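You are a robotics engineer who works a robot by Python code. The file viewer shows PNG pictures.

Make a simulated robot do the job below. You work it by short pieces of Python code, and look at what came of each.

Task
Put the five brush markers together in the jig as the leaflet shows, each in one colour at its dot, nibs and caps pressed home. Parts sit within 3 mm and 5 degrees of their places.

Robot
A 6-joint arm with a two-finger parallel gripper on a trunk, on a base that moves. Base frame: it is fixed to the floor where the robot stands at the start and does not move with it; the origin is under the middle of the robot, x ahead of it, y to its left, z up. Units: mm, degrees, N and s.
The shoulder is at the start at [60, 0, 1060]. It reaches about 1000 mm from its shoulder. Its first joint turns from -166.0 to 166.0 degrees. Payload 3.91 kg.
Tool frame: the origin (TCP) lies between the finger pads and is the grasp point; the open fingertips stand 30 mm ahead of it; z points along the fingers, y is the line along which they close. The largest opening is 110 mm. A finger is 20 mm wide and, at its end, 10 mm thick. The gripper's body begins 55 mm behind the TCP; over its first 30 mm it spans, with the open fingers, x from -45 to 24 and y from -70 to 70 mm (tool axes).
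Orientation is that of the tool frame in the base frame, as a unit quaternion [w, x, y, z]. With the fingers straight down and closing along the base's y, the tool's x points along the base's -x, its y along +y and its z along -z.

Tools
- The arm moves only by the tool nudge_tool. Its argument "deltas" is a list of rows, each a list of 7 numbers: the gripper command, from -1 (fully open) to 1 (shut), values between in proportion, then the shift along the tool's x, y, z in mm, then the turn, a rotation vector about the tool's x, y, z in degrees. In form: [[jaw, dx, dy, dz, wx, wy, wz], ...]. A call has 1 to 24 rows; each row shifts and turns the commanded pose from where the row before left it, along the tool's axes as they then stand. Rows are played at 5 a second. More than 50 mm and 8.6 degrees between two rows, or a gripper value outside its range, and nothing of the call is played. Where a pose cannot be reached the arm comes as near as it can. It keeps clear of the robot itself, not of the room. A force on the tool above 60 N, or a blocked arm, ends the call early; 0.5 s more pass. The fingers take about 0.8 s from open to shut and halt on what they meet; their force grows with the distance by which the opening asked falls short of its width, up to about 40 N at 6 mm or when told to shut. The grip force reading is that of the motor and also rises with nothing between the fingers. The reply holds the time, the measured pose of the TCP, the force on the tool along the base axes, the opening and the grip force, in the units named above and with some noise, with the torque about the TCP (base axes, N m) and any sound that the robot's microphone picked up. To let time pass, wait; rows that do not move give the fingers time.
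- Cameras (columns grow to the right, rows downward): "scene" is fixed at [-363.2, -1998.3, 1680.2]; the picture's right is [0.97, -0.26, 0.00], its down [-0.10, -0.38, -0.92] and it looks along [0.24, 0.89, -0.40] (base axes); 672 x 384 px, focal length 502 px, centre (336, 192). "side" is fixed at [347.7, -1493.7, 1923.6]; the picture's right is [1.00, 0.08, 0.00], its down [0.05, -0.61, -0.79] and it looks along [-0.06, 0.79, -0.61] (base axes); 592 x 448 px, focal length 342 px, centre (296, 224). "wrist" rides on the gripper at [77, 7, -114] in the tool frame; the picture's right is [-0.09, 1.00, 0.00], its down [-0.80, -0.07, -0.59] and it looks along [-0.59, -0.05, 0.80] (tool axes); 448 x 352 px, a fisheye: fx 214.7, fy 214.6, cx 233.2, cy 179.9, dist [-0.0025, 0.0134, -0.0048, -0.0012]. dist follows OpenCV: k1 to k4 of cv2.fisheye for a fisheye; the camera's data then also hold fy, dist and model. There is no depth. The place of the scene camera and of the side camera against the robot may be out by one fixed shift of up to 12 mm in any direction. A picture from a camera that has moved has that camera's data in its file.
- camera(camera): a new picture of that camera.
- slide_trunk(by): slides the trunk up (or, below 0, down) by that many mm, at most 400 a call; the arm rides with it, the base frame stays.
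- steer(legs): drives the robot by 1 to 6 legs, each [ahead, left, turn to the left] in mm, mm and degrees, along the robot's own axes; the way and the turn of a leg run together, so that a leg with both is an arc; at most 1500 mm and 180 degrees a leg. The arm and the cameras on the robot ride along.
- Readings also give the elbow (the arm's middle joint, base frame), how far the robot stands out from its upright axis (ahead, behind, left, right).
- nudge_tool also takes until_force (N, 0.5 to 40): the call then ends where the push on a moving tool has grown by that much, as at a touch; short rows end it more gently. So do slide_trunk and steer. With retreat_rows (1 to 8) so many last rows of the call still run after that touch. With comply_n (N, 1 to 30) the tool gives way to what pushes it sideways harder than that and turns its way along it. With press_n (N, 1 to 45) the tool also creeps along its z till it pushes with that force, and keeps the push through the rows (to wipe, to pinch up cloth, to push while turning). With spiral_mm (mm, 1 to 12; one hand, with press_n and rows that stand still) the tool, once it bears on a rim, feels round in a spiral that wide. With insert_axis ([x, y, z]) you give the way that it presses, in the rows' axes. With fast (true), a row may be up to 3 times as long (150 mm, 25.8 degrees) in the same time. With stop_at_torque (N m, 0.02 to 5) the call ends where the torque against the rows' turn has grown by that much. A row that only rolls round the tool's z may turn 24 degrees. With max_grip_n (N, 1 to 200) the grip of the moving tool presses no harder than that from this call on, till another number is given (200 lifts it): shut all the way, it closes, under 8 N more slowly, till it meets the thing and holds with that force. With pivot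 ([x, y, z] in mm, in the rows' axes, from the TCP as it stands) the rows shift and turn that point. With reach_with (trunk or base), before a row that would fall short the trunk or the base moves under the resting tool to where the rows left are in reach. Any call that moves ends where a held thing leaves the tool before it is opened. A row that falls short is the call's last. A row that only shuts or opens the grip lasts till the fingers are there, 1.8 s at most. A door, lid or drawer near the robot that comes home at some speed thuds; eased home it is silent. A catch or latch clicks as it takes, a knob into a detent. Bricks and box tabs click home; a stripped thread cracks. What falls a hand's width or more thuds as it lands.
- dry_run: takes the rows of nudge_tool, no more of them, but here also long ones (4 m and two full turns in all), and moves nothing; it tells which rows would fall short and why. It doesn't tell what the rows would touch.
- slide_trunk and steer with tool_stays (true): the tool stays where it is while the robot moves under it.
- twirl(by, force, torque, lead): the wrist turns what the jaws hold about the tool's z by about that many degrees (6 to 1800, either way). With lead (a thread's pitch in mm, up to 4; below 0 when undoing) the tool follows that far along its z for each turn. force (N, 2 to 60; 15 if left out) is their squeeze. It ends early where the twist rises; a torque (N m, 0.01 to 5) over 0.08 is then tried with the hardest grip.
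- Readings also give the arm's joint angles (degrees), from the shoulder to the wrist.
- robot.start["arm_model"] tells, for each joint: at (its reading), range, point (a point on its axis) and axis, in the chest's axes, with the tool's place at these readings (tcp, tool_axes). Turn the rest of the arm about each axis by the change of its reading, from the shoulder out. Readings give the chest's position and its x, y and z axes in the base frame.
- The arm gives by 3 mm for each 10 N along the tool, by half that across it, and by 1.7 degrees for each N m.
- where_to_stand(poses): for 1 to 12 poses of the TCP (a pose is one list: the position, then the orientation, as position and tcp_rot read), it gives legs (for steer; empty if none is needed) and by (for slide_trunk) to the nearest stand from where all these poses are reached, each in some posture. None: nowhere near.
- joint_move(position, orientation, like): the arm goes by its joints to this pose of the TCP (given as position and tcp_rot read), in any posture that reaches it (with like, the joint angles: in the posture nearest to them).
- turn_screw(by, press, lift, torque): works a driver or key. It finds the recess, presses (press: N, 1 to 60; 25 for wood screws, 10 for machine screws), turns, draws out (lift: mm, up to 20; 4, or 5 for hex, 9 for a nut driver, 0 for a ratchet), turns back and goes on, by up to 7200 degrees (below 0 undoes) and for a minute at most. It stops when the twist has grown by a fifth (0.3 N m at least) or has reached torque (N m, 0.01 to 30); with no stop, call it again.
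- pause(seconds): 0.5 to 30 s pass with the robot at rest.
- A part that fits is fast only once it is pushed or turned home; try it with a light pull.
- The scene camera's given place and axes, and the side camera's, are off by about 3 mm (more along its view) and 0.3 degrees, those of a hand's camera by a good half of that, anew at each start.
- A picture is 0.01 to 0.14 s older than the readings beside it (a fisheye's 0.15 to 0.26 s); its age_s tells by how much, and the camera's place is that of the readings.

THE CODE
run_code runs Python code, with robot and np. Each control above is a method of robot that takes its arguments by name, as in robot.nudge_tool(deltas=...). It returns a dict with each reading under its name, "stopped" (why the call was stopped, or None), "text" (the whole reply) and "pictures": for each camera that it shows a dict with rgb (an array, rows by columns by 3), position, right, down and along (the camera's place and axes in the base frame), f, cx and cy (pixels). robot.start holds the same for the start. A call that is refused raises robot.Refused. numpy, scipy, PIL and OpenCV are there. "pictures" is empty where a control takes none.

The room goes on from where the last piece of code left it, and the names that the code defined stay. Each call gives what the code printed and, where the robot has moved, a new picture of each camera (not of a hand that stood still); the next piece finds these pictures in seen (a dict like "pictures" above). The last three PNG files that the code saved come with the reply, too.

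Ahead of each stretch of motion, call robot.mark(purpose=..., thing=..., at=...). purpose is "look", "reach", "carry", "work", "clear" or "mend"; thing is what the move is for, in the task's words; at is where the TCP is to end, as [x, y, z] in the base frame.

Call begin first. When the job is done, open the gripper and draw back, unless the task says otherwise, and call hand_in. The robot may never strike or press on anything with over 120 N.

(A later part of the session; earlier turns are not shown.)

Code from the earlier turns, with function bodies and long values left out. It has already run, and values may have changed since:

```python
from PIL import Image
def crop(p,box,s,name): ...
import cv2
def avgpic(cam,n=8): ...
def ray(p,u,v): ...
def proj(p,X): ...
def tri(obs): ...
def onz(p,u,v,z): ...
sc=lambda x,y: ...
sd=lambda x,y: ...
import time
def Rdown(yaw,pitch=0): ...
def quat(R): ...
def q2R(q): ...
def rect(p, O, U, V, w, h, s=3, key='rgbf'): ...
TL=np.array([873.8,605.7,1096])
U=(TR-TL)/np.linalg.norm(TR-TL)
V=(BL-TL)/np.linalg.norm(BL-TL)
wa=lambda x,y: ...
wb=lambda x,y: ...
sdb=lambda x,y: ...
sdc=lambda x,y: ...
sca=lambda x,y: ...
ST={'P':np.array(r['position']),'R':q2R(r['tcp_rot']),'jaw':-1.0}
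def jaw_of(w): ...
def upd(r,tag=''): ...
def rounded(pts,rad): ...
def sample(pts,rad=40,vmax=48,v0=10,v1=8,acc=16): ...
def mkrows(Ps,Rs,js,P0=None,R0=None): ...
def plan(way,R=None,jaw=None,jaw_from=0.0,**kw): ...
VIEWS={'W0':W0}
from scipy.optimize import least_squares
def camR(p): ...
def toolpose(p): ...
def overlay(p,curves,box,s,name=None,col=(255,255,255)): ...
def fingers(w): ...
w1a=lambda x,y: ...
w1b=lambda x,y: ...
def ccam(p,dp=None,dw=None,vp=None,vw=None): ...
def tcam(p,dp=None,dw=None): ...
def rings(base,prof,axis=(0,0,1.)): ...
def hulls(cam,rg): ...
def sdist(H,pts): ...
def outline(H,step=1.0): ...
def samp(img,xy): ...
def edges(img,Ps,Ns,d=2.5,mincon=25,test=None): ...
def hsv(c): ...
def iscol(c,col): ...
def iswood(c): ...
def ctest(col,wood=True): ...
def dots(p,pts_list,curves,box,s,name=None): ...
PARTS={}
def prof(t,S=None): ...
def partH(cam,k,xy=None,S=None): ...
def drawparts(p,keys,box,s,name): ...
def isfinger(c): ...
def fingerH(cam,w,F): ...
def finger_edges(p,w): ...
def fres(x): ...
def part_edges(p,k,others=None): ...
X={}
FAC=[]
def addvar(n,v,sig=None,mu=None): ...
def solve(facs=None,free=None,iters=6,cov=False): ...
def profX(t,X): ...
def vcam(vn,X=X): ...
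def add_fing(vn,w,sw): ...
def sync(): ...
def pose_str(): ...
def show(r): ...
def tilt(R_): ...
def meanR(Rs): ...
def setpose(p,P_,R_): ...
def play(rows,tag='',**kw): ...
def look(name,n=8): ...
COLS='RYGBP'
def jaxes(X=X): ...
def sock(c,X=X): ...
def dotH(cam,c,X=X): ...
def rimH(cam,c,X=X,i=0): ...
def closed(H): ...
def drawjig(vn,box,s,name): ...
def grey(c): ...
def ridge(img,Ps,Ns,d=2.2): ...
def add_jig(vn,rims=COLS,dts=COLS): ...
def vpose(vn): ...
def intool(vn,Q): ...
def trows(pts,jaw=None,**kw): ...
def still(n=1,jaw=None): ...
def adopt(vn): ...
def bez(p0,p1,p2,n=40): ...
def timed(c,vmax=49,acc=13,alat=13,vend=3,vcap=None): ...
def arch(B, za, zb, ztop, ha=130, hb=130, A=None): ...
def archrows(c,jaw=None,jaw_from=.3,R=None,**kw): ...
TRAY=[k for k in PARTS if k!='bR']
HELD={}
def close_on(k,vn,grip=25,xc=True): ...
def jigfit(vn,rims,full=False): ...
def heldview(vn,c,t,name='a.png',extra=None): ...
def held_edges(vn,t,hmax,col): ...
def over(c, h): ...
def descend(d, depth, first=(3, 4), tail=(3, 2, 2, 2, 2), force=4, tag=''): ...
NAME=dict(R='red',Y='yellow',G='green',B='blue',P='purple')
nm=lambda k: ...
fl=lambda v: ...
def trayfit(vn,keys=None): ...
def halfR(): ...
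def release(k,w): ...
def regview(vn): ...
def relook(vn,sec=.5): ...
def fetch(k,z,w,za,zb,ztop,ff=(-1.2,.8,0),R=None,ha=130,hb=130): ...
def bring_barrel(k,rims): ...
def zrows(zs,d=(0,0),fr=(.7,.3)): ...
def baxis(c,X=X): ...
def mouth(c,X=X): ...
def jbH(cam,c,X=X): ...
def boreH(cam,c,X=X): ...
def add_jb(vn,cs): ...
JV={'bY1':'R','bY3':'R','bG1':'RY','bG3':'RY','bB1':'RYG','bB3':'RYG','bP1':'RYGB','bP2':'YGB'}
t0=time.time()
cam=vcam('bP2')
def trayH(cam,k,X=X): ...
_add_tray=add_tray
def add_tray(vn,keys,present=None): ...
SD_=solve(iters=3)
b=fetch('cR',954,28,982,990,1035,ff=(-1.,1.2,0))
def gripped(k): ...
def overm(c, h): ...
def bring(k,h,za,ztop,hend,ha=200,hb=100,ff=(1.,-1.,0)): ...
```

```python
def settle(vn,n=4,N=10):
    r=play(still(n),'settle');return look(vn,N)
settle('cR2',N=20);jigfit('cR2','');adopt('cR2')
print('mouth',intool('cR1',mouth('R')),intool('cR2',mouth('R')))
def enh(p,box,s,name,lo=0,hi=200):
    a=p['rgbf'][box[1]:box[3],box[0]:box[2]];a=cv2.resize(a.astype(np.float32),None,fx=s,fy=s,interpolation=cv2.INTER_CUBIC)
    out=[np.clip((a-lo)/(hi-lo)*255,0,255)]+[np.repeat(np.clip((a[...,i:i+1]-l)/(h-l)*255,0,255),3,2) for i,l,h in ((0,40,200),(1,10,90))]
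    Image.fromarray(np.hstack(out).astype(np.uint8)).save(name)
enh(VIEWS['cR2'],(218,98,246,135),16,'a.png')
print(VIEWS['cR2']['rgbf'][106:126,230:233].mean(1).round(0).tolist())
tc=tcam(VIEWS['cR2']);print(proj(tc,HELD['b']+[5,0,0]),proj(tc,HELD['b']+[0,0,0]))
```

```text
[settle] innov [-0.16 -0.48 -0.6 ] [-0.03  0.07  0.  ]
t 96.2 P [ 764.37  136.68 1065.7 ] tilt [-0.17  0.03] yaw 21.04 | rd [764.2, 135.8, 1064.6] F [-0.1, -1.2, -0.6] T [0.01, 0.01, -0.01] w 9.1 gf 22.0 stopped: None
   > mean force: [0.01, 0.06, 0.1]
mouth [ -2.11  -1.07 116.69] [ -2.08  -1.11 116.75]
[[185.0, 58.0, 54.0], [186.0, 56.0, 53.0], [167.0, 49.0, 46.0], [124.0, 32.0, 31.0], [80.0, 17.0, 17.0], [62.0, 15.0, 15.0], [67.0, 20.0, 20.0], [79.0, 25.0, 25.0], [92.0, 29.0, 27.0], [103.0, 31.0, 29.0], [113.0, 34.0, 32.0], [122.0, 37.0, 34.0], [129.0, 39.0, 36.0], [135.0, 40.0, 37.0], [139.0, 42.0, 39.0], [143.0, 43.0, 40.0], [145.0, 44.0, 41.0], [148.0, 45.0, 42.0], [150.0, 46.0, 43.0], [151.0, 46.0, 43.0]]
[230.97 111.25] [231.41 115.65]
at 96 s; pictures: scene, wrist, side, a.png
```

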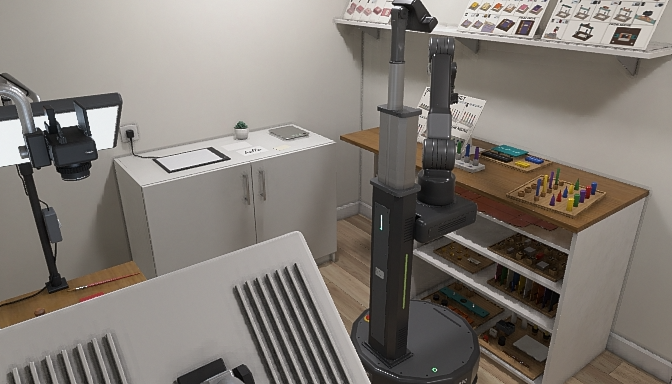

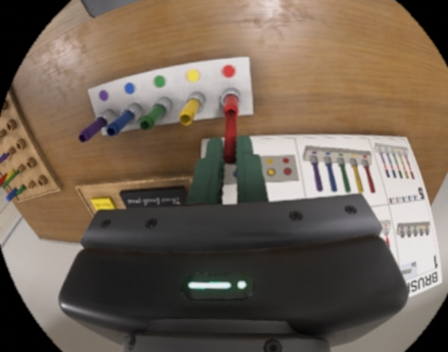

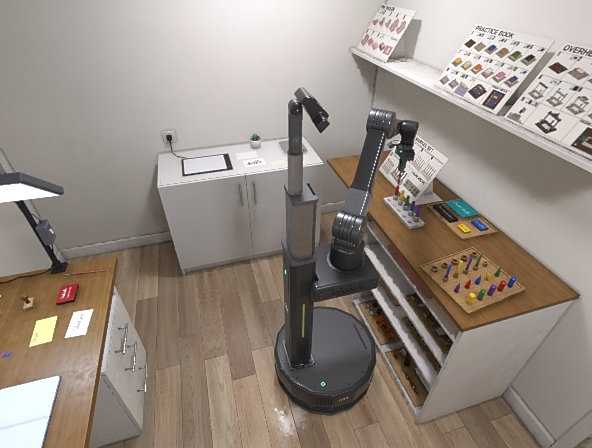

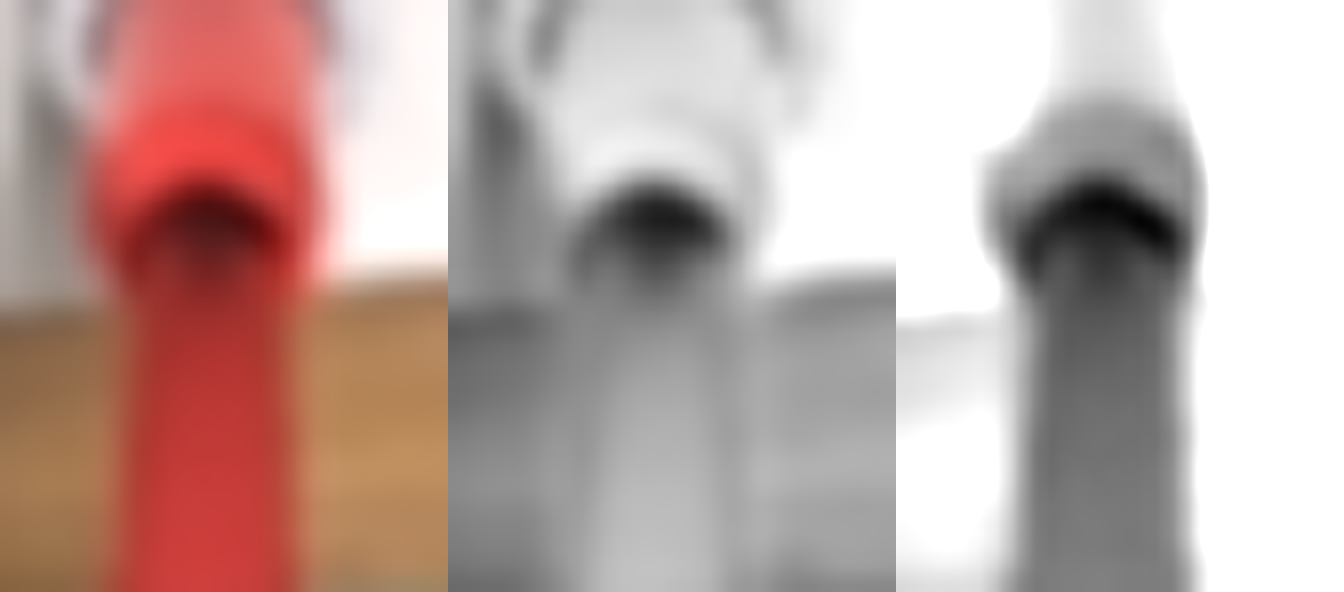

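```python
HELD['b'][0]=-.4
r=play(zrows([4,3.5,1.5],(-1.5,-.6))+still(2),'cR to mouth')
look('cR3',14);jigfit('cR3','');adopt('cR3');print('mouth',intool('cR3',mouth('R')))
enh(VIEWS['cR3'],(218,98,246,135),16,'a.png')
```

```text
[cR to mouth] innov [ 0.29 -0.29 -1.94] [-0.1   0.03  0.08]
t 97.6 P [ 766.18  136.77 1054.99] tilt [-0.17  0.01] yaw 21.06 | rd [766.5, 135.6, 1053.5] F [-0.8, 0.1, -0.6] T [-0.01, 0.01, -0.05] w 9.1 gf 21.9 stopped: None
   > mean force: [0.29, 0.1, -0.03]
mouth [ -0.69   0.4  105.88]
at 98 s; pictures: scene, wrist, side, a.png
```

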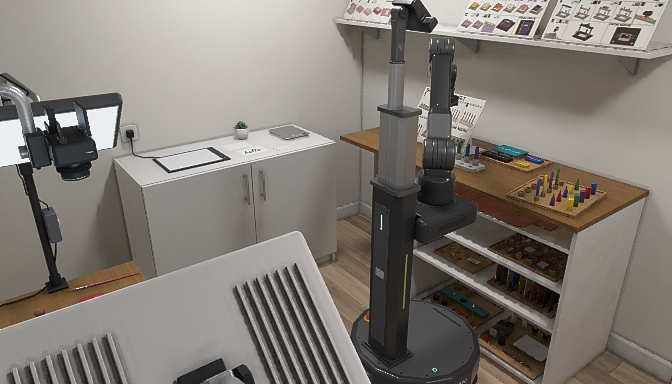

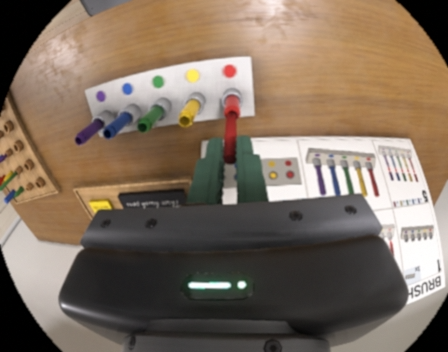

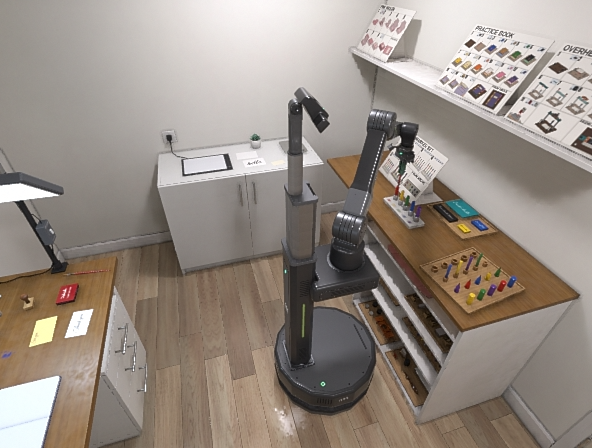

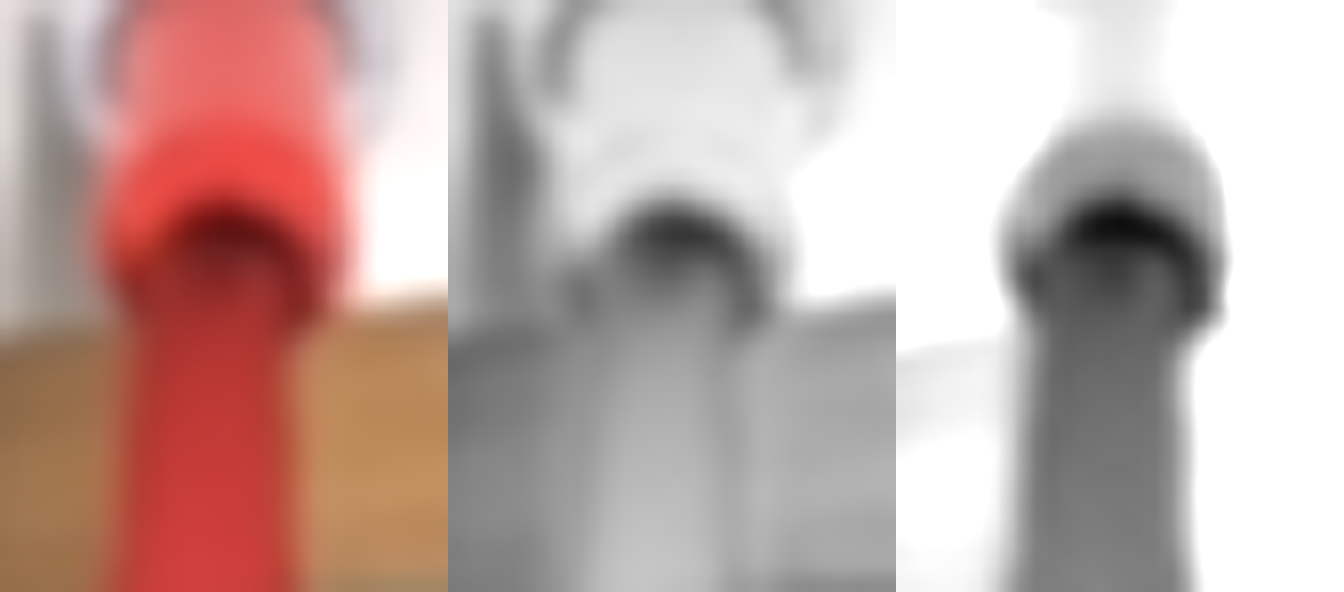

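```python
m=intool('cR3',mouth('R'));D=m[2]-30-3.0
zs=[.7,1.3,2,3]+[(D-7-5)/13]*13+[3,2]
r=play(zrows(zs,(-.2,.4)),'cR in',until_force=4)
look('cR4');jigfit('cR4','');adopt('cR4');print('mouth',intool('cR4',mouth('R')))
crop(VIEWS['cR4'],(150,70,290,200),7,'a.png')
```

```text
[cR in] innov [ 0.86 -0.14 -1.53] [-0.07  0.12  0.02]
t 101.8 P [766.45 136.47 981.64] tilt [-0.2  -0.01] yaw 21.06 | rd [767.2, 136.5, 980.0] F [-0.3, -0.3, -1.6] T [-0.02, 0.03, 0.01] w 9.1 gf 21.8 stopped: None
mouth [ 0.36  0.31 32.73]
at 102 s; pictures: scene, wrist, side, a.png
```

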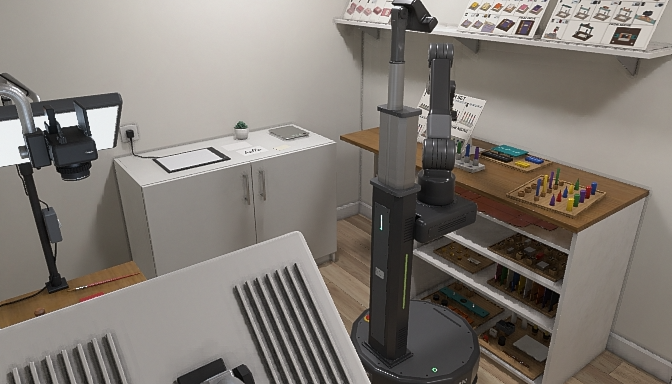

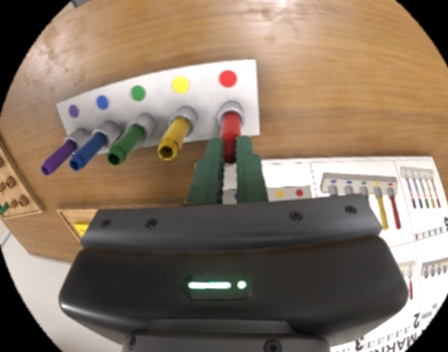

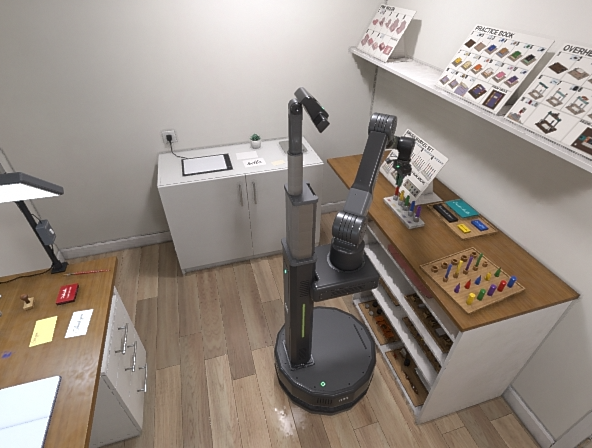

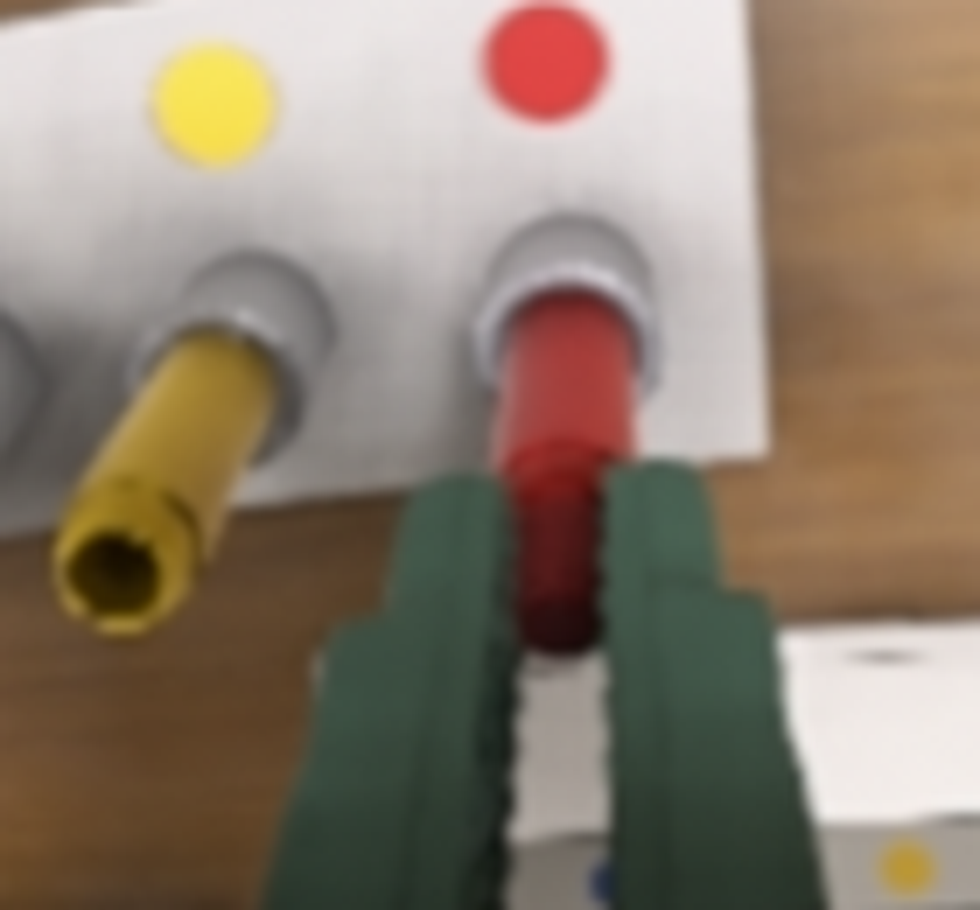

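```python
release('cR',28)
look('cR5');jigfit('cR5','');adopt('cR5')
def coreview(vn,c,name,hs=(4,)):
    cam=vcam(vn);u,v=proj(cam,mouth(c));u,v=int(u),int(v)
    return dots(VIEWS[vn],[outline(hulls(cam,rings(mouth(c),[(h,5)])),.7)[0] for h in hs],[],(u-35,v-35,u+35,v+35),10,name)
coreview('cR5','R','c.png')
b=fetch('cY',954,28,990,990,1035,ff=(-1.3,1.,0));assert np.abs(b[:2]).max()<4
```

```text
[release cR] innov [ 0.52  0.48 -1.11] [-0.18 -0.31 -0.03]
t 102.6 P [767.2  136.64 981.59] tilt [-0.13 -0.05] yaw 21.06 | rd [767.5, 136.8, 980.0] F [-0.2, -0.5, 0.2] T [0.03, -0.01, 0.01] w 27.8 gf 0.1 stopped: None
   > mean force: [-0.03, 0.24, 0.11]
[to cY] innov [-0.14  0.46 -0.34] [ 0.12 -0.16 -0.  ]
t 107.5 P [ 939.12 -426.62  953.76] tilt [-0.1  -0.02] yaw 21.06 | rd [939.3, -426.6, 953.5] F [0.4, -0.4, -0.4] T [0.0, -0.01, -0.03] w 27.8 gf 0.1 stopped: None
view corr [ 1.15 -2.24  0.48  0.04 -0.06  0.17] part in tool [ -0.39   0.29 105.71] [('cB', 0.66), ('cY', 0.61), ('cP', 0.51), ('nP', 0.22), ('nR', 0.31), ('kY', 0.26), ('kG', 0.38), ('kP', 0.37)]
at 108 s; pictures: scene, wrist, side, c.png, b.png
```

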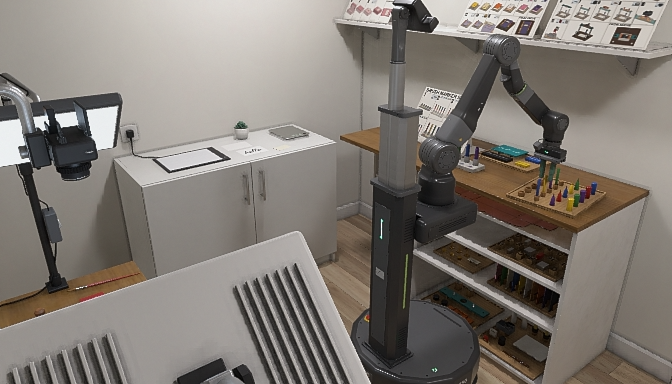

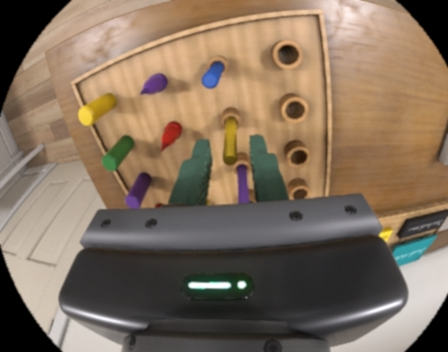

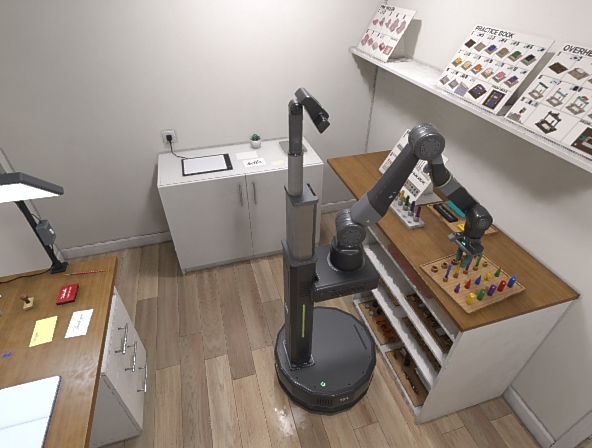

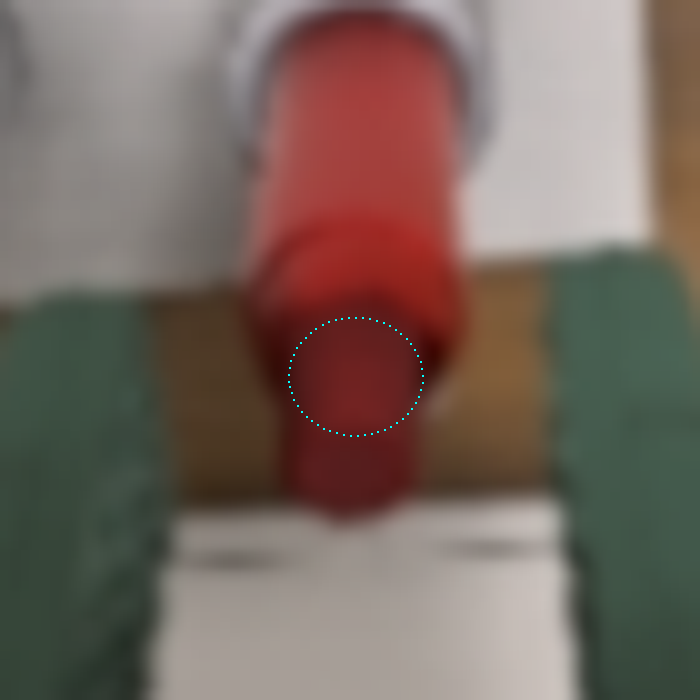

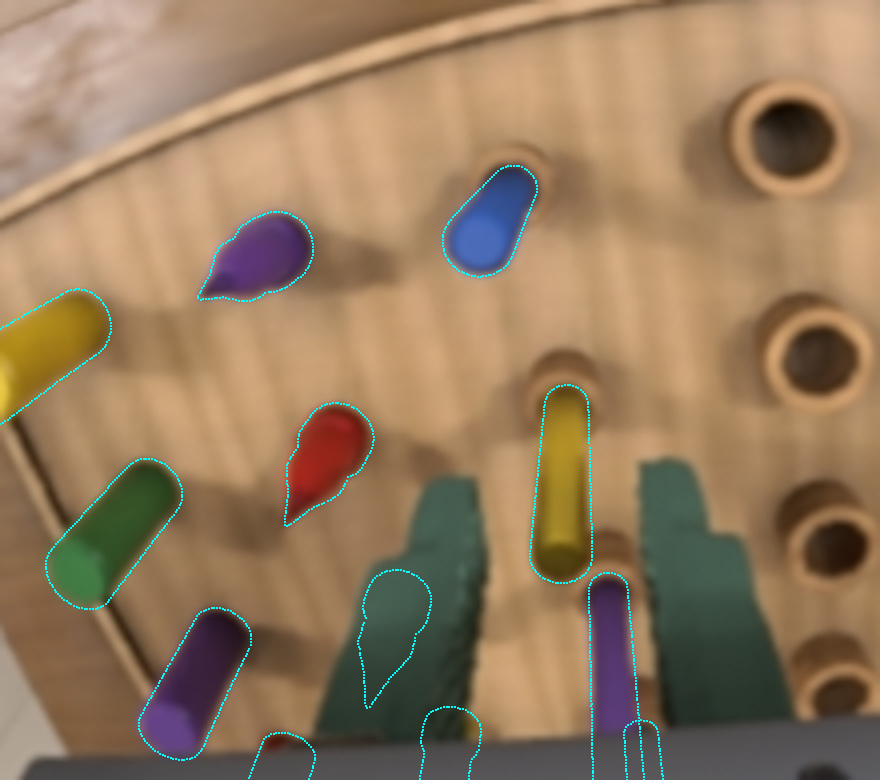

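```python
ims=[]
for vn in ('bP1','bP2','bB1','bB3','bG1','cR1'):
    ims.append(rect(vcam(vn),TL+200*U+20*V+[0,-10,0],U,V,260,160,2.6))
Image.fromarray(np.vstack([np.hstack(ims[i:i+2]) for i in (0,2,4)])).save('a.png')
SD2=avgpic('side',12);SC2=avgpic('scene',12)
crop(SD2,(380,175,430,235),16,'b.png');crop(SC2,(445,130,495,180),18,'c.png')
```

```text
at 108 s; pictures: a.png, b.png, c.png
```

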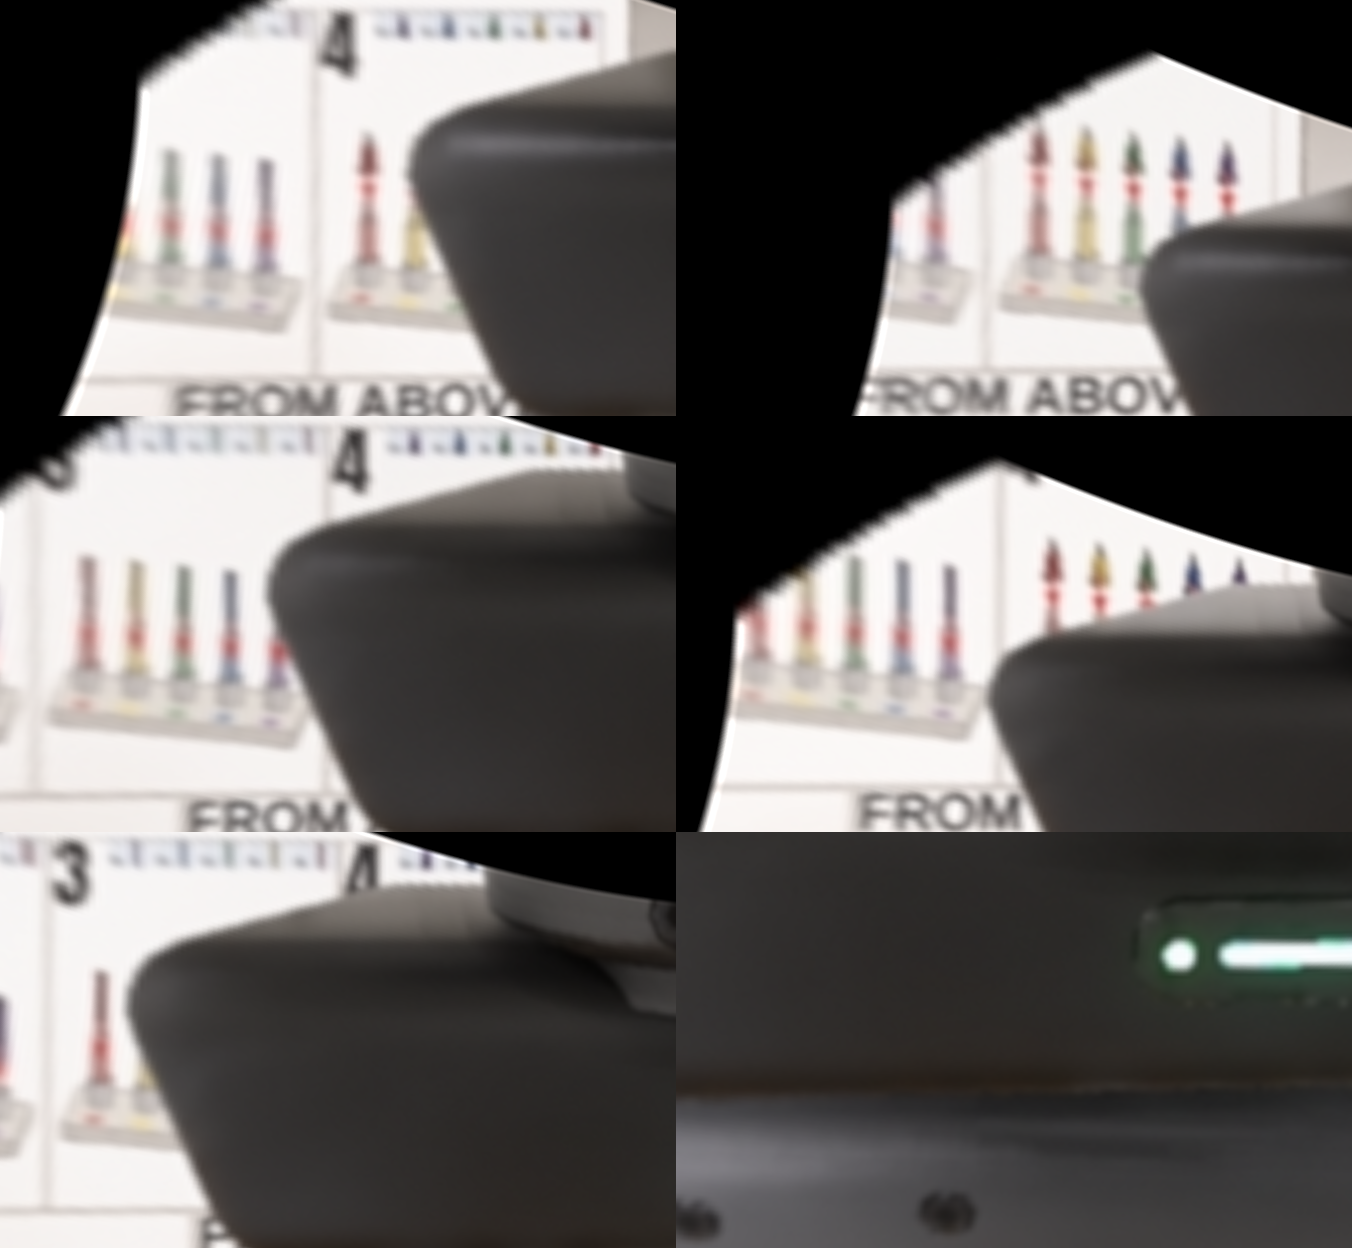

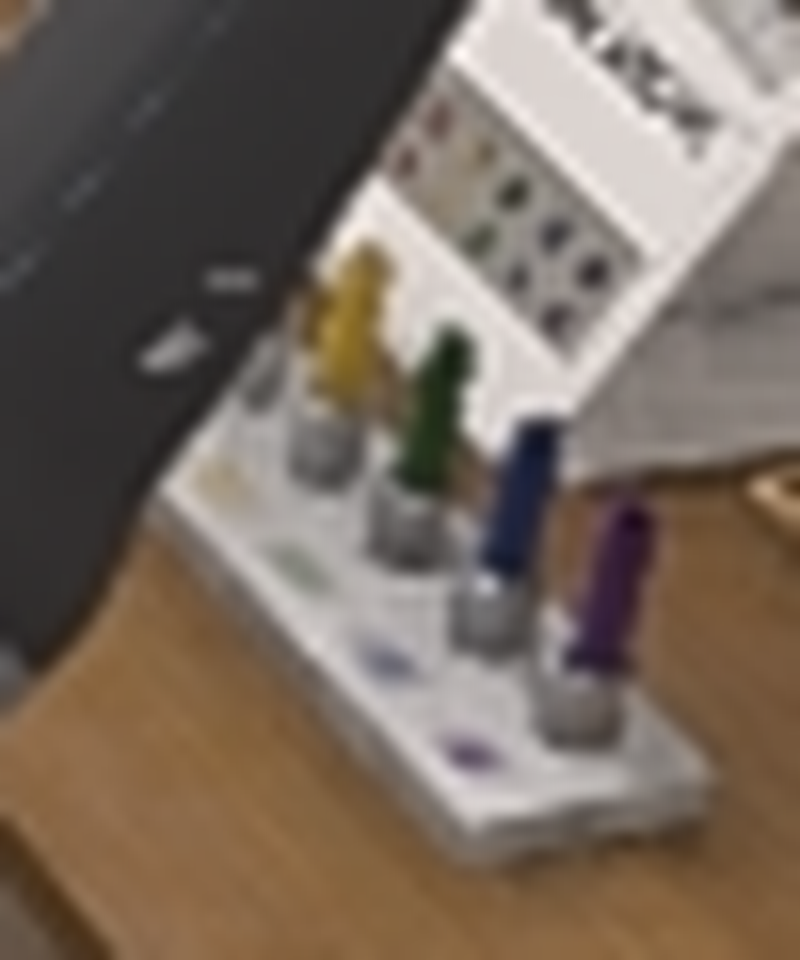

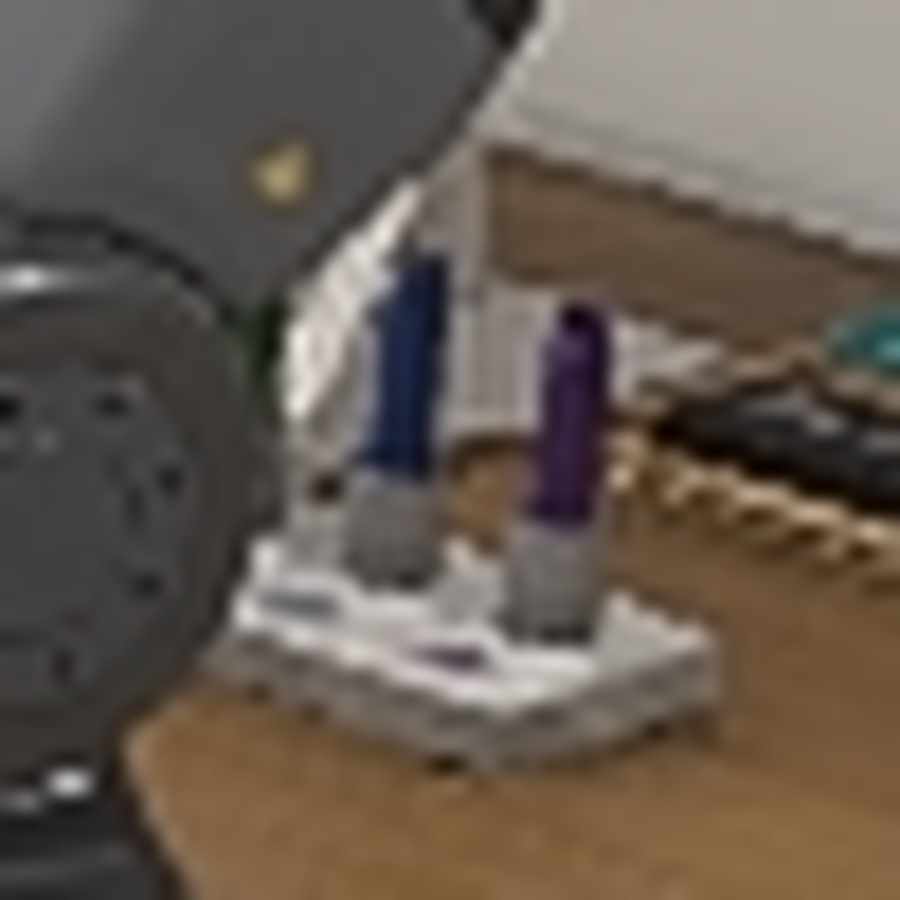

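```python
def close_on(k,vn,grip=25,dz=0.,ycomp=.7):
    b=intool(vn,np.r_[X[k],X['z0'][0]]);adopt(vn)
    dx=b[0] if abs(b[0])>1.5 else 0.
    dy=(b[1]-ycomp) if (b[1]>.9 or dx or dz) else (b[1] if b[1]<-.5 else 0.)
    rows=([[1,float(dx),float(dy),float(dz),0,0,0]] if (dx or dy or dz) else [])+[[1,0,0,0,0,0,0]]
    r=play(rows,'grip '+k,max_grip_n=grip)
    HELD.update(k=k,b=np.array([b[0]-dx,0,b[2]-dz]));return r
close_on('cY','cY0',grip=20,dz=-2.5);gripped('cY');HELD['b'][2]-=1.2
m=bring('cY',12,20,1094,-72,ff=(2.,-1.,0))
heldview('cY1','Y','c',extra=[outline(boreH(vcam('cY1'),'Y'),.7)[0]])
enh(VIEWS['cY1'],(218,98,246,135),16,'b.png',hi=255)
coreview('cY1','R','c.png',hs=(4,16))
```

```text
[grip cY] innov [-0.09  1.98  0.73] [0.12 0.07 0.02]
t 109.3 P [ 940.45 -426.93  957.05] tilt [-0.09  0.03] yaw 21.06 | rd [940.7, -426.6, 956.8] F [0.4, -0.6, 2.3] T [-0.01, 0.02, 0.02] w 9.5 gf 23.9 stopped: None
after grip: foot in tool [ -0.57   0.96 108.52] before [ -0.39   0.   108.21]
[carry cY] innov [-2.42  2.4   0.85] [0.04 0.07 0.  ]
t 113.7 P [ 784.48   89.09 1069.09] tilt [-0.1   0.04] yaw 21.06 | rd [785.2, 88.3, 1068.6] F [-0.2, 0.0, 0.2] T [-0.02, 0.04, 0.02] w 9.4 gf 23.7 stopped: None
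view corr [-0.23 -0.06 -0.04  0.02  0.04 -0.03] mouth in tool [ -0.93  -1.63 119.92] held [ -0.57   0.   107.32] [0.18, 0.09, 0.17, 0.16, 0.07]
at 114 s; pictures: scene, wrist, side, a.png, b.png, c.png
```

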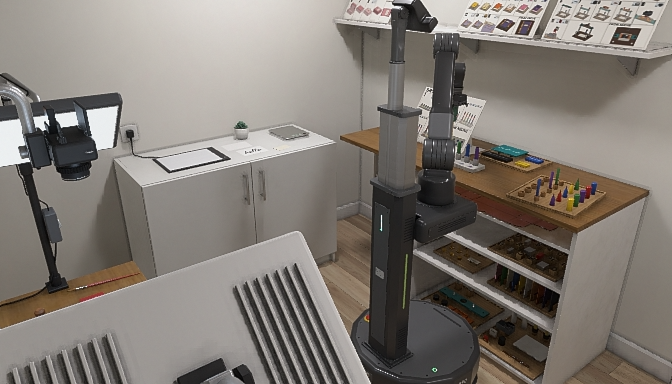

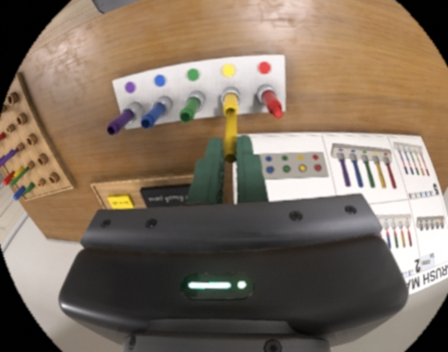

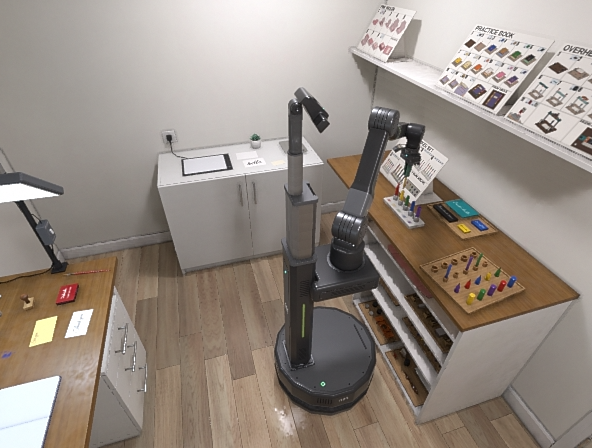

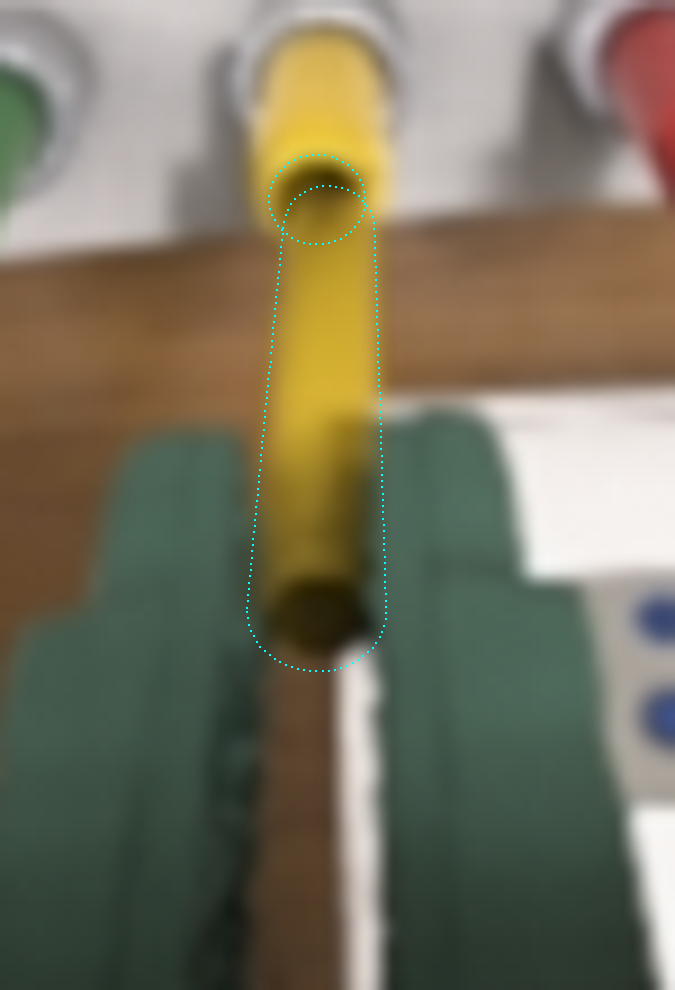

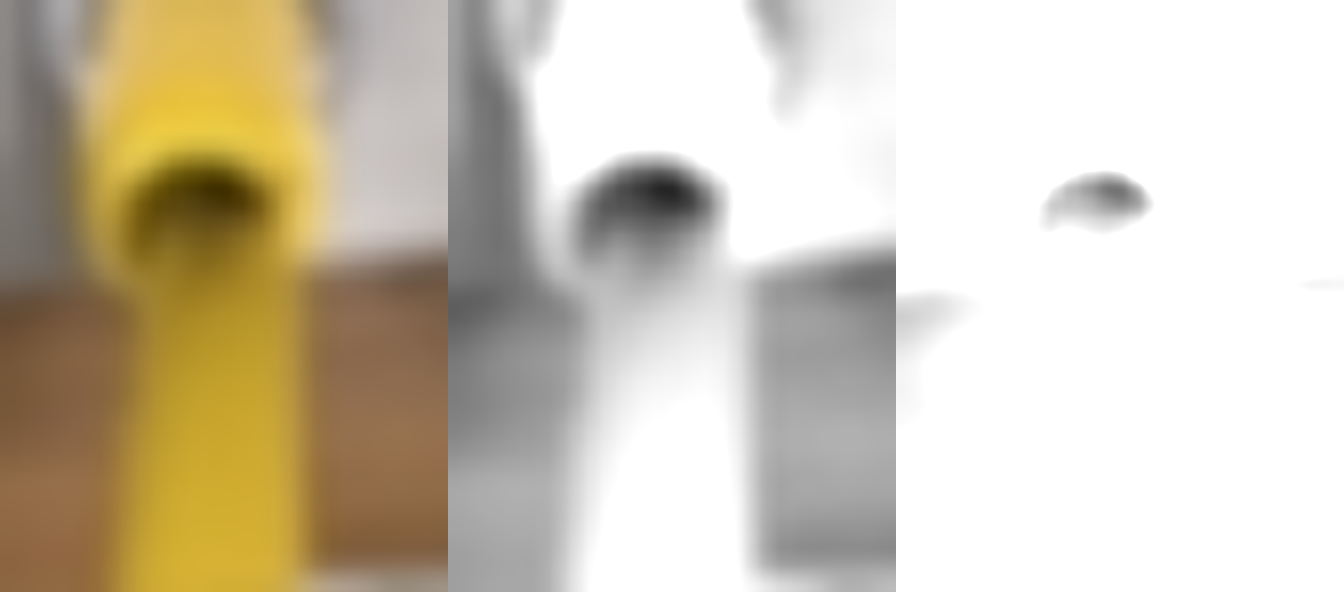

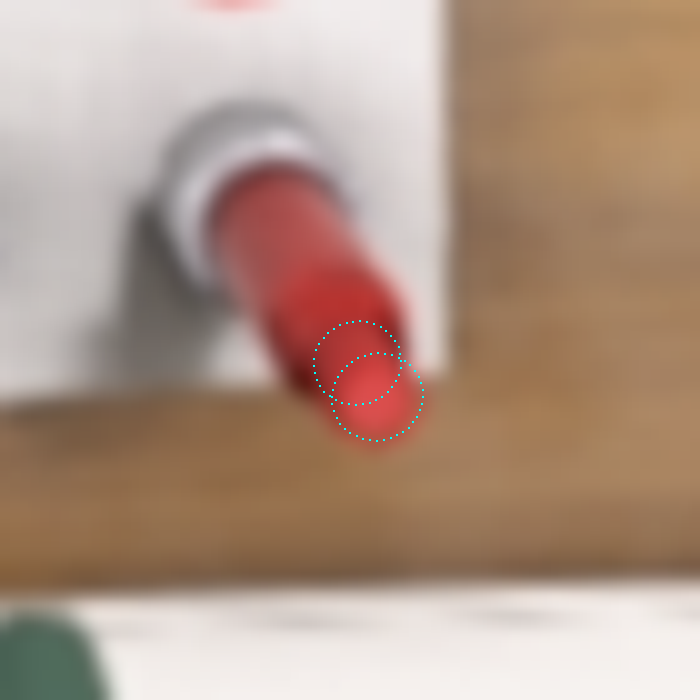

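```python
def feed_core(k,d,stop_above=1.5):
    c=k[1];m=intool(k+'1',mouth(c));gap=m[2]-HELD['b'][2];D=m[2]-30-stop_above
    head=[(gap-3.5)/2,(gap-3.5)/2,2,1.5,1.5,3];tail=[3,2,1.5,1.5,1.5,1];mid=D-sum(head)-sum(tail)
    r=play(zrows(head+[mid/6]*6+tail,d),k+' in',until_force=4)
    vn=k+'2';look(vn);jigfit(vn,'');adopt(vn);m=intool(vn,mouth(c));print('mouth',m,'core depth',HELD['b'][2]-m[2])
    return m
feed_core('cY',(-.3,-.9))
crop(VIEWS['cY2'],(170,70,340,200),7,'a.png')
```

```text
[cY in] innov [ 1.19 -0.55  0.39] [0.01 0.07 0.07]
t 119.8 P [785.76  87.82 981.06] tilt [-0.17  0.03] yaw 21.11 | rd [785.9, 87.5, 981.0] F [0.5, 0.2, 0.4] T [-0.02, 0.01, 0.01] w 9.4 gf 23.5 stopped: stopped in row 18: the force on the tool changed by as much as was asked; the commanded pose now lies on the row's line, as far along as the tool got
   > stopped in row 18: the force on the tool changed by as much as was asked; the commanded pose now lies on the row's line, as far along as the tool got
mouth [ 0.02  0.36 32.05] core depth 75.26868972822405
at 120 s; pictures: scene, wrist, side, a.png
```

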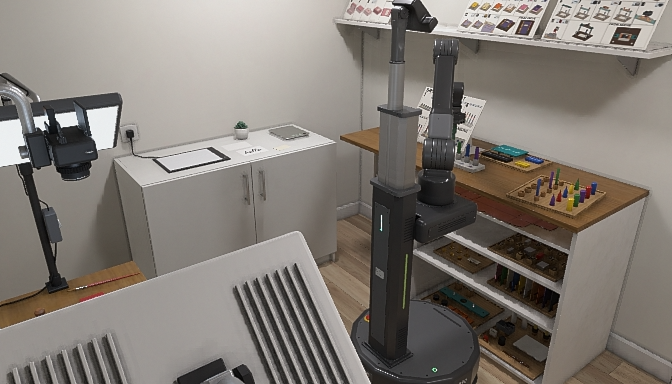

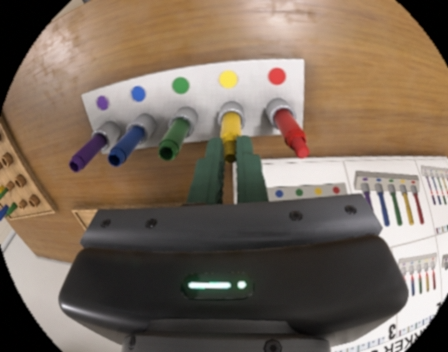

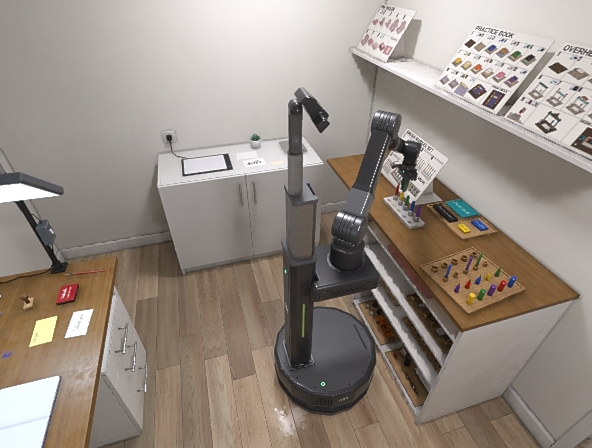

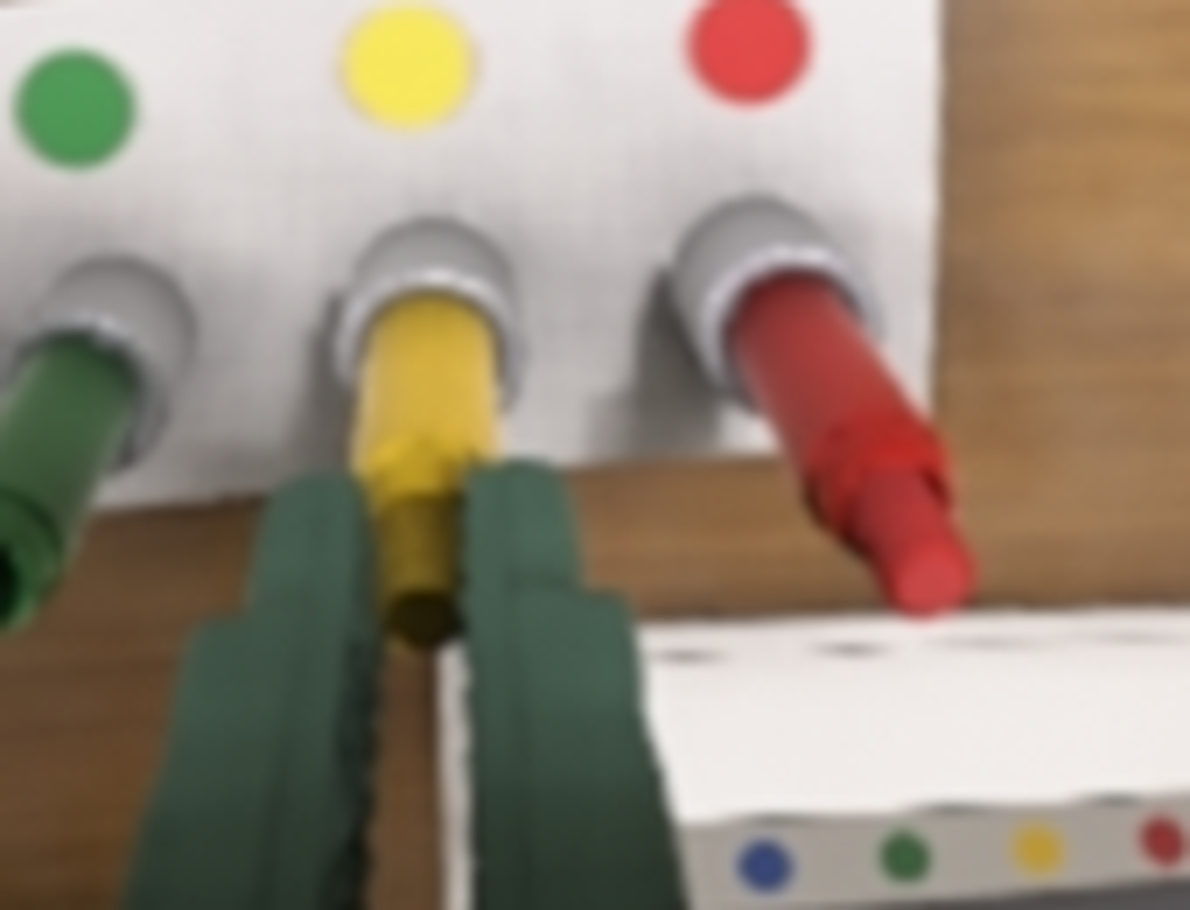

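```python
release('cY',28)
look('cY3',12);jigfit('cY3','');adopt('cY3')
def core_top(vns,c,fixxy=False):
    es=[]
    x=np.array([0,0,15.5])
    for it in range(2):
        es=[]
        for vn in vns:
            cam=vcam(vn);H=hulls(cam,rings(mouth(c),[(0,5.1),(x[2],5.1)],[x[0],x[1],x[2]]));Ps,Ns=outline(H,.7)
            k=sdist(jbH(cam,c),Ps)>2.5
            es.append((cam,edges(VIEWS[vn]['rgbf'],Ps[k],Ns[k],2.2,25,lambda ci,co:~iscol(co,c))))
        s=least_squares(lambda x:np.concatenate([sdist(hulls(cam,rings(mouth(c)+[x[0],x[1],0],[(0,5.1),(x[2],5.1)])),e)+.3 for cam,e in es if len(e)]+[x[:2]*(30 if fixxy else .5)]),x,loss='soft_l1',f_scale=.3);x=s.x
    return x,[len(e) for _,e in es]
print('R',core_top(['cR5','cY1','cY2','cY3'],'R'),core_top(['cR5'],'R',True),core_top(['cY3'],'R',True))
print('Y',core_top(['cY3'],'Y',True))
cam=vcam('cY3')
dots(VIEWS['cY3'],[outline(hulls(cam,rings(mouth(c),[(15,5)])),.7)[0] for c in 'RY'],[],(205,100,325,175),10,'a.png')
```

```text
[release cY] innov [-0.47  0.37  0.13] [-0.08  0.06  0.02]
t 120.3 P [785.37  87.73 981.26] tilt [-0.19  0.  ] yaw 21.12 | rd [784.9, 87.5, 980.9] F [0.4, 0.0, 0.3] T [0.0, -0.01, -0.03] w 28.0 gf 0.0 stopped: None
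   > mean force: [0.12, -0.17, 0.38]
R (array([ 0.38, -0.23, 16.4 ]), [39, 17, 41, 40]) (array([ 0.  , -0.01, 17.15]), [40]) (array([ 0.01, -0.  , 16.21]), [41])
Y (array([-0.  ,  0.01, 15.39]), [36])
at 120 s; pictures: scene, wrist, side, a.png
```

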